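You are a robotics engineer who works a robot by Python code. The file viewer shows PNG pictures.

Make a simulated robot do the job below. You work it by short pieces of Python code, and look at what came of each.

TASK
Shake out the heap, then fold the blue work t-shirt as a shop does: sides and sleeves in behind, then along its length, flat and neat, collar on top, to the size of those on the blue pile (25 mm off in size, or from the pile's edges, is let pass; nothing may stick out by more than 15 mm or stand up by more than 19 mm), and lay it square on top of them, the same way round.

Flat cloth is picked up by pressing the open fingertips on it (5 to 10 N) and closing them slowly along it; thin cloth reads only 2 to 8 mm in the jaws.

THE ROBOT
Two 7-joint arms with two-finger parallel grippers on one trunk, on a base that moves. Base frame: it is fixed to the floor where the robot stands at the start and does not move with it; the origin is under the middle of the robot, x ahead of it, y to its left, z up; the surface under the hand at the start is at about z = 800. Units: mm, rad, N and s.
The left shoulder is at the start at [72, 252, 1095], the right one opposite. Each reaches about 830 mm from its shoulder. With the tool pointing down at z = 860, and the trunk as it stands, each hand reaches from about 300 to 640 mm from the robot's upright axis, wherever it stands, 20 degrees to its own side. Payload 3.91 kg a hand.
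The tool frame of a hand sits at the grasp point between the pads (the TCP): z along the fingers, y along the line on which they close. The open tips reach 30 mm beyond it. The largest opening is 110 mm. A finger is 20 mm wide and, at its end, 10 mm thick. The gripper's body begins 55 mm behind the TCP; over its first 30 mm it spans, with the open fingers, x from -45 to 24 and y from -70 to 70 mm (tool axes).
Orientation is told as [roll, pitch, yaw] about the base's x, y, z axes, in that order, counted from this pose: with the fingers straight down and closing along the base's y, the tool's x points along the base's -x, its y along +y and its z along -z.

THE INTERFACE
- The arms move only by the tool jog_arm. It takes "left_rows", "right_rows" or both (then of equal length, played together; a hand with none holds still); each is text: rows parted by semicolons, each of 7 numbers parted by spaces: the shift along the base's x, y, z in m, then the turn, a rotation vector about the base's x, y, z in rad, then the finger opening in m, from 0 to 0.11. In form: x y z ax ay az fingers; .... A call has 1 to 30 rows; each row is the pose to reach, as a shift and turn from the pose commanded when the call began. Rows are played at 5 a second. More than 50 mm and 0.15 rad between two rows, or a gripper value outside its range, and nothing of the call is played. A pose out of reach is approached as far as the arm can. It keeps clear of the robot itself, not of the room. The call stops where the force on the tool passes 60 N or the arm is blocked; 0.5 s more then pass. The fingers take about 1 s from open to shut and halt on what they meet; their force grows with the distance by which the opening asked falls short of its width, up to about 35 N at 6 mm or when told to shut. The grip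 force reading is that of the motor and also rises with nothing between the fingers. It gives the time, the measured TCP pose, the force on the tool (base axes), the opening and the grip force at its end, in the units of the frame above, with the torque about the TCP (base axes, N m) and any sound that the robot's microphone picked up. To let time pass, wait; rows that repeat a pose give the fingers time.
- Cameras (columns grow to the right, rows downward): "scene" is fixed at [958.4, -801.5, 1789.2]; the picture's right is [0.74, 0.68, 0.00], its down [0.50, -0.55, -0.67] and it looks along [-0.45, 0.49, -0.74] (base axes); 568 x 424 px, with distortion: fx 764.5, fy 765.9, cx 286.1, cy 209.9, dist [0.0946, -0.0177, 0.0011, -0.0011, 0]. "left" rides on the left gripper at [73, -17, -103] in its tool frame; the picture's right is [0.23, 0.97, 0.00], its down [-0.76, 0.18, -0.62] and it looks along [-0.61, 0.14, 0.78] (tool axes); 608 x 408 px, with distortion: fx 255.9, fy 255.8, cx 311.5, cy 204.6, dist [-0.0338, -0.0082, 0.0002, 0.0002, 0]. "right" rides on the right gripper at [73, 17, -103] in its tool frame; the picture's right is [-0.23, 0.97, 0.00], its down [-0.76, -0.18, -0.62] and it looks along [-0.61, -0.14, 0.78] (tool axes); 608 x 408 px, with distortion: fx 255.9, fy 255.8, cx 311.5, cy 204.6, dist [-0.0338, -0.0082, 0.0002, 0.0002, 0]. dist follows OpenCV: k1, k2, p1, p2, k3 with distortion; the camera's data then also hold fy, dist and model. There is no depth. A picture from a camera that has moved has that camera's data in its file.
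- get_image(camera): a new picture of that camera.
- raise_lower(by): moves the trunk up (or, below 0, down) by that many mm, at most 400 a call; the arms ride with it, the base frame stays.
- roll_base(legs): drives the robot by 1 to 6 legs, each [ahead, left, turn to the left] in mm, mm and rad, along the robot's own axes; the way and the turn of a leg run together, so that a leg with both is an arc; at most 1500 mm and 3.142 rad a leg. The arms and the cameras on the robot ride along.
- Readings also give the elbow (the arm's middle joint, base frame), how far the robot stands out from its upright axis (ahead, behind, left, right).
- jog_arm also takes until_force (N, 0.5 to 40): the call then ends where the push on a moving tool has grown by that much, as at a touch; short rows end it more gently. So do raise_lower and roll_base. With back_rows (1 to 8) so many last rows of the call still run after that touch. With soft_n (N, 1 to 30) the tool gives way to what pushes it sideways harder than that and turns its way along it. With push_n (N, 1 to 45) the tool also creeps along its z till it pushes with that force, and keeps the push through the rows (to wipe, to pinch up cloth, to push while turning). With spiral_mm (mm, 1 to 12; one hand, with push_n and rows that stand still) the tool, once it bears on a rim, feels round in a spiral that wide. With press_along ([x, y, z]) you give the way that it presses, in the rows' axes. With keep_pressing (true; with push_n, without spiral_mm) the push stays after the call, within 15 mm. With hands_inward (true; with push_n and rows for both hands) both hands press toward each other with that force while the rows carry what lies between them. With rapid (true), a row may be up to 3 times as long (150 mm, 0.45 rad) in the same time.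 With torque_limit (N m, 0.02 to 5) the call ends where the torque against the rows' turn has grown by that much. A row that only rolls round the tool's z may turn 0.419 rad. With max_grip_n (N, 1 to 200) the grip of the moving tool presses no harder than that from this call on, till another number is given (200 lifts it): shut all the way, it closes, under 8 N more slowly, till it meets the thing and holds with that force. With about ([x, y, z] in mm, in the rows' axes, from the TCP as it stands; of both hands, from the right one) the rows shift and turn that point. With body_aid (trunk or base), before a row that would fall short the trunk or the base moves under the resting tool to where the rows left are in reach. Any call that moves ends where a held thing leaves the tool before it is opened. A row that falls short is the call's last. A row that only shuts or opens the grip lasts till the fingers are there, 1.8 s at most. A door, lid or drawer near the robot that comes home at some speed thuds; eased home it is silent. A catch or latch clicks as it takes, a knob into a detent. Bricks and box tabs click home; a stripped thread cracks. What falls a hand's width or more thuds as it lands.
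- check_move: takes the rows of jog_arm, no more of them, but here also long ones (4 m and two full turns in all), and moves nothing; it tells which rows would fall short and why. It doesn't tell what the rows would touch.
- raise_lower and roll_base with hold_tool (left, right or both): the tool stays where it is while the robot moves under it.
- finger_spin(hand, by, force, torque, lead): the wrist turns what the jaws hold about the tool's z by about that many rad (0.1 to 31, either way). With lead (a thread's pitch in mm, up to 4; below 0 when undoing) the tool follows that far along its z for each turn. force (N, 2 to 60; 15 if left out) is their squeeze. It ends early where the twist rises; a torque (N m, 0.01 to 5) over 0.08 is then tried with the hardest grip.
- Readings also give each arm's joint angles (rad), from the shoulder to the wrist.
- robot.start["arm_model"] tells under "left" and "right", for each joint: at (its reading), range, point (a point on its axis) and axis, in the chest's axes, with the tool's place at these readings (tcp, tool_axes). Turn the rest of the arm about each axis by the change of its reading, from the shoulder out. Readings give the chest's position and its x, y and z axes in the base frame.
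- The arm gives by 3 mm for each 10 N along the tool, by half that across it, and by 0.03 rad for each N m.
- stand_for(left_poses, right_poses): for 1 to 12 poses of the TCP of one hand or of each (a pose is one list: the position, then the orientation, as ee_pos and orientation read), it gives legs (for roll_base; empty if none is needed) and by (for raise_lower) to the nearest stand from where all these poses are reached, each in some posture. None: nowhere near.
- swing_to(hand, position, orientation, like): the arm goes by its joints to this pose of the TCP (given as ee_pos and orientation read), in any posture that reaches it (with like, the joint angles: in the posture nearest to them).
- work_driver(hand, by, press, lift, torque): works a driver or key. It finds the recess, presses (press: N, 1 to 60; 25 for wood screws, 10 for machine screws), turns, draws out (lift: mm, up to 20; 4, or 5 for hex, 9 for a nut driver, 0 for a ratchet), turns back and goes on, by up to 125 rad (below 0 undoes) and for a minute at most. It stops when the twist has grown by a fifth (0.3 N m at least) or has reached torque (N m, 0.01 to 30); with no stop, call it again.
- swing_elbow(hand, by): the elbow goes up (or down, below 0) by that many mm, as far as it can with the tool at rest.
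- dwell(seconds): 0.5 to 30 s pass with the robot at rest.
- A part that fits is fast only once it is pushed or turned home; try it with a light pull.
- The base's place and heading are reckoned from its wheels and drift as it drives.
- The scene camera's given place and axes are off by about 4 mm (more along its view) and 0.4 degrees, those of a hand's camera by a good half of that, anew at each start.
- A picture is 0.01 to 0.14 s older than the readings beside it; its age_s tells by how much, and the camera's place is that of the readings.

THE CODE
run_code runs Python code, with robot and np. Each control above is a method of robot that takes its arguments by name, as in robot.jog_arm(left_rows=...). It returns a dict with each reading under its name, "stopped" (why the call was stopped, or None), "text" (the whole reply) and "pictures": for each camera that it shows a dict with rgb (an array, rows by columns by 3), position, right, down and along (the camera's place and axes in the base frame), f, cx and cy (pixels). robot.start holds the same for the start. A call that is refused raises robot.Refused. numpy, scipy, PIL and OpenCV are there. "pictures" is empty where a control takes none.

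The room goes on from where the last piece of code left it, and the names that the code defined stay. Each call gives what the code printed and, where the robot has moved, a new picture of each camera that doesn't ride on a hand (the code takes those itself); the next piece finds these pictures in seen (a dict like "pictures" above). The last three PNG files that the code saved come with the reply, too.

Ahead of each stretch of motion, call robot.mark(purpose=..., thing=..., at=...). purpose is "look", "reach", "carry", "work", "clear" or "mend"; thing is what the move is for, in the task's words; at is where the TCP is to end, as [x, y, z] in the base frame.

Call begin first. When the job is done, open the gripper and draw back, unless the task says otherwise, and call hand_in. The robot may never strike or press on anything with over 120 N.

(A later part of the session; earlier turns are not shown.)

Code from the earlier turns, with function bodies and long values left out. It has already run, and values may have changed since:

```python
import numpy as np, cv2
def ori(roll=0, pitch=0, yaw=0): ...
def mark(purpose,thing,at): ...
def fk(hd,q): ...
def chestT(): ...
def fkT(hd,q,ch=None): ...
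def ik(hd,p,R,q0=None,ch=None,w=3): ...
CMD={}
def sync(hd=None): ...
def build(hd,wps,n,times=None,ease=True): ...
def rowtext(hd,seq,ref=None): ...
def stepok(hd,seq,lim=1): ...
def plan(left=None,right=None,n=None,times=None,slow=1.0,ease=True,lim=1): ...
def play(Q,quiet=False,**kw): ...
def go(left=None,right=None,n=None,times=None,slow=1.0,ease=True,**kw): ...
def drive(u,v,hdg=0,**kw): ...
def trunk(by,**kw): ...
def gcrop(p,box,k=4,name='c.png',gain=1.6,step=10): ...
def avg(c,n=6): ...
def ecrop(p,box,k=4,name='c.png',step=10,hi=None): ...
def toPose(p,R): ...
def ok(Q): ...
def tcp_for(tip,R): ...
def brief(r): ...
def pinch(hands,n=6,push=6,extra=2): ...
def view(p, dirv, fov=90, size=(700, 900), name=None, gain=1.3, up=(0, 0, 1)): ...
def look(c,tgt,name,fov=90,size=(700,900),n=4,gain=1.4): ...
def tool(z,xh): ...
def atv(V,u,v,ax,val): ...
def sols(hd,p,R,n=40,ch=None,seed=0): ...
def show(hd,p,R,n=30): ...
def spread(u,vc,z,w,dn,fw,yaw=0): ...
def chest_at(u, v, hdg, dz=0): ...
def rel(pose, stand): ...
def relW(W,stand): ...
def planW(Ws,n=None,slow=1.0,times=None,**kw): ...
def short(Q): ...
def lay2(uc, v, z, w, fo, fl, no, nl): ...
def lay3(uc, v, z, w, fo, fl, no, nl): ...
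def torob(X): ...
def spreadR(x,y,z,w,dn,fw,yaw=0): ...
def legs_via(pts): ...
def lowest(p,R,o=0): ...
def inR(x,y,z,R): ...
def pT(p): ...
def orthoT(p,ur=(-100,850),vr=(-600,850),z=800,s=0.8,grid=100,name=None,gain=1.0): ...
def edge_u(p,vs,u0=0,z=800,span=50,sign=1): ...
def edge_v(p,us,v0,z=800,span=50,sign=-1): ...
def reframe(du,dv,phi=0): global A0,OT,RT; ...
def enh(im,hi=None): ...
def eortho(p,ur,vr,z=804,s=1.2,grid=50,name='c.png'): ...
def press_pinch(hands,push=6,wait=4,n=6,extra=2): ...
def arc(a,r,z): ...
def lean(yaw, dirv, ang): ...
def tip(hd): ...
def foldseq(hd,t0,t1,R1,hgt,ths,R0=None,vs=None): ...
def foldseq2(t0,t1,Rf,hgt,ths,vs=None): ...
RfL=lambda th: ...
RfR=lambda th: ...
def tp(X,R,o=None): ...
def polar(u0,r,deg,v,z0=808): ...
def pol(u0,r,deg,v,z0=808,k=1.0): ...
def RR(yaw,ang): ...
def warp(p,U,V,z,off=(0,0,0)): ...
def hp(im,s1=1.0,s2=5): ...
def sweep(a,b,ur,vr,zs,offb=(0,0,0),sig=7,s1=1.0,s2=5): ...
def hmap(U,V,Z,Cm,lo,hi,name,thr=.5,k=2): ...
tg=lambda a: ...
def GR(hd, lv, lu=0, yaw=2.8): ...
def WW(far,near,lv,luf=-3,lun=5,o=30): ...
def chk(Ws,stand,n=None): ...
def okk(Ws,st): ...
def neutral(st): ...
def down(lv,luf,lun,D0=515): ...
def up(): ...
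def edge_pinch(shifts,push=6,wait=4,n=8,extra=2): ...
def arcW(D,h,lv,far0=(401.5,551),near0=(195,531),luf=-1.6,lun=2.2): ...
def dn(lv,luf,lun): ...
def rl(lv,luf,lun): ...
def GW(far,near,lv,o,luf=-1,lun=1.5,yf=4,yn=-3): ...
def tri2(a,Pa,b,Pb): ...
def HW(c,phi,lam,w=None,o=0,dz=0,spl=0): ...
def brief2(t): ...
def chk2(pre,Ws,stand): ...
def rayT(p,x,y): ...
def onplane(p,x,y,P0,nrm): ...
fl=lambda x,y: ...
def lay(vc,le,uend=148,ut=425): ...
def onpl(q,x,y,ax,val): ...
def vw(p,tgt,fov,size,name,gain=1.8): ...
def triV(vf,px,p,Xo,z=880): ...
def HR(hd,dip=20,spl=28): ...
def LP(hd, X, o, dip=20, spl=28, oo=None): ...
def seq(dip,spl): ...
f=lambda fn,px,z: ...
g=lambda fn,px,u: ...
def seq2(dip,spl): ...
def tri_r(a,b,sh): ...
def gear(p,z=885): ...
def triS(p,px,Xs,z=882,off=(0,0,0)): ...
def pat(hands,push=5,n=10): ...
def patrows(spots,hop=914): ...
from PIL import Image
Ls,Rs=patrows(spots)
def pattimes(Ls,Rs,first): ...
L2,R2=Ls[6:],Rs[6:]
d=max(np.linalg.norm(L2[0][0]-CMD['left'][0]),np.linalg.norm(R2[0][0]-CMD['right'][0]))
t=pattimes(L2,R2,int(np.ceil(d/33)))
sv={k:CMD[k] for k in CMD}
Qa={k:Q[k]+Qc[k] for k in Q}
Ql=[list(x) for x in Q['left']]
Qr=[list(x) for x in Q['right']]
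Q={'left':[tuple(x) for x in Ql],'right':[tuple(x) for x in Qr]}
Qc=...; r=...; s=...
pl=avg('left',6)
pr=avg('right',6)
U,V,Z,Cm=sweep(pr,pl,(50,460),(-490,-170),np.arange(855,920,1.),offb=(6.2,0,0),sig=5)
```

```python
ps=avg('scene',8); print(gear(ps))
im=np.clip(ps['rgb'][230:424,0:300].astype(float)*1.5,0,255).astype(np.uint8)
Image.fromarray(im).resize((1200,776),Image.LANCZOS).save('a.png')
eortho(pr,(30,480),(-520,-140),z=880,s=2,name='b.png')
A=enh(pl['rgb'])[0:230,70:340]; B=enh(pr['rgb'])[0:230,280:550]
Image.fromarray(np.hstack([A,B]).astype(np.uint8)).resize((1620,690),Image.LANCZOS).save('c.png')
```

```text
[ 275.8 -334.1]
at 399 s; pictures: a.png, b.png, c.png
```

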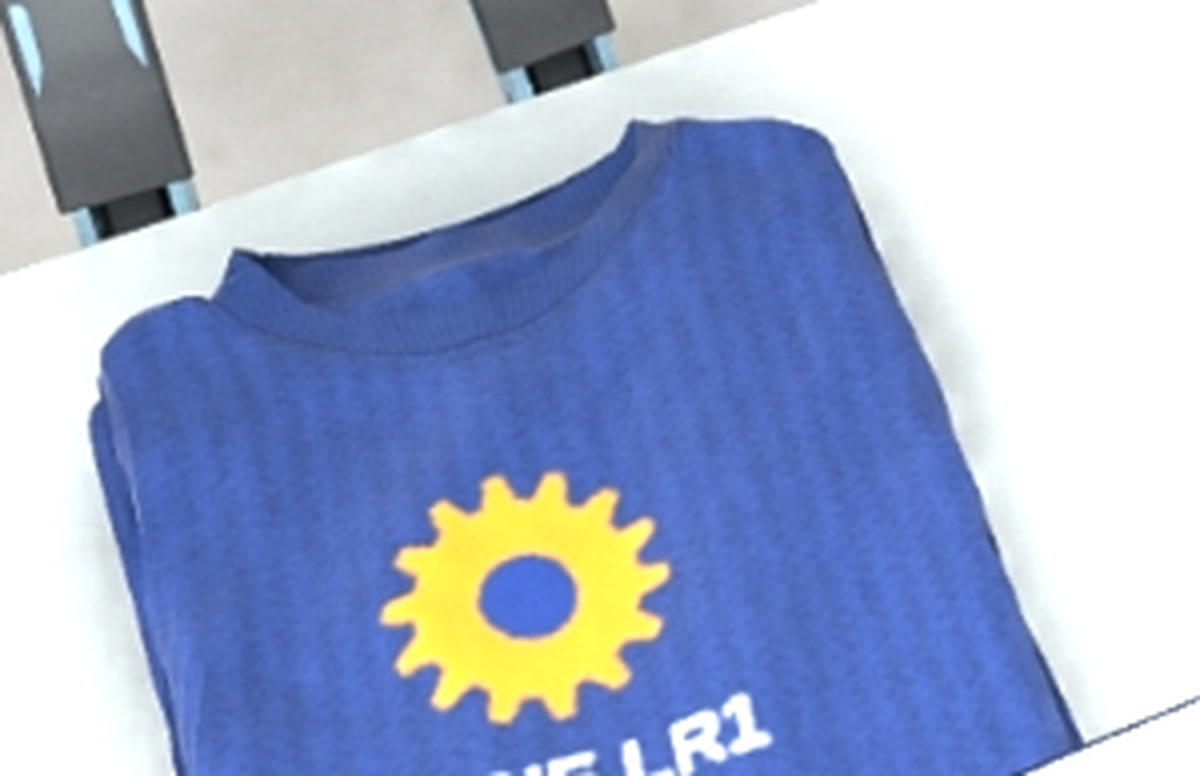

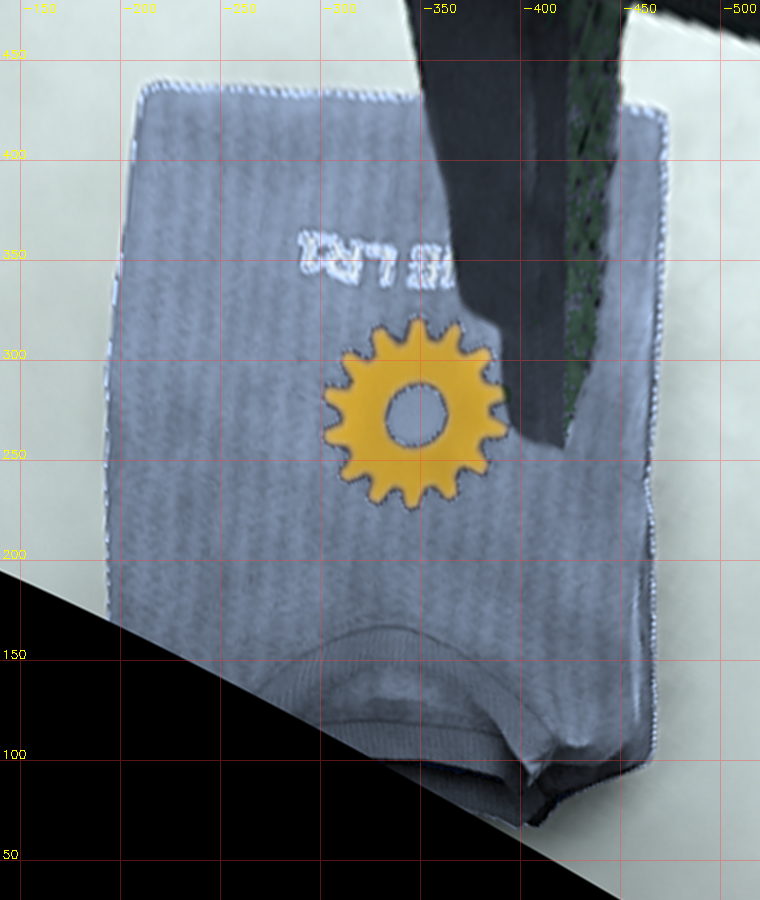

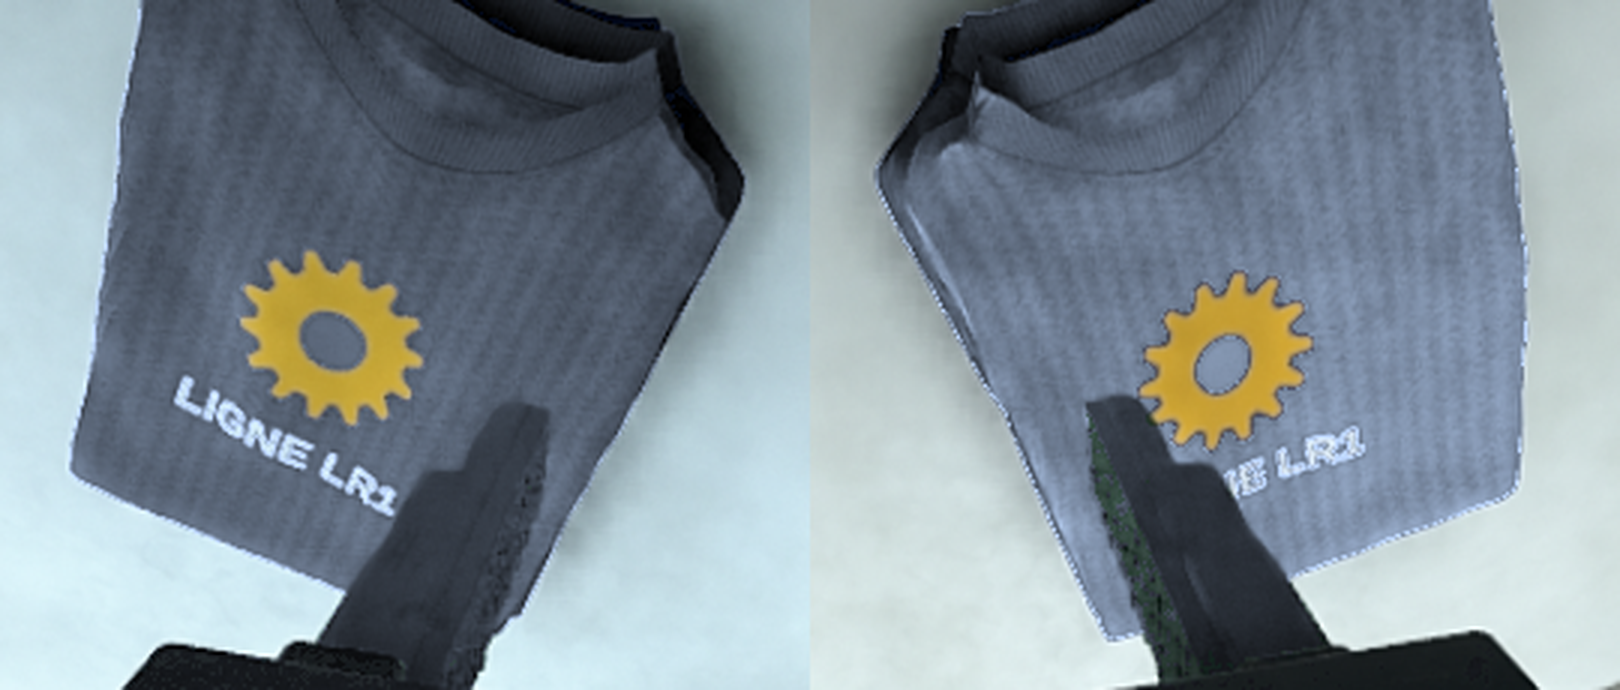

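Request:
hand_in()

```text
Handed in.
```

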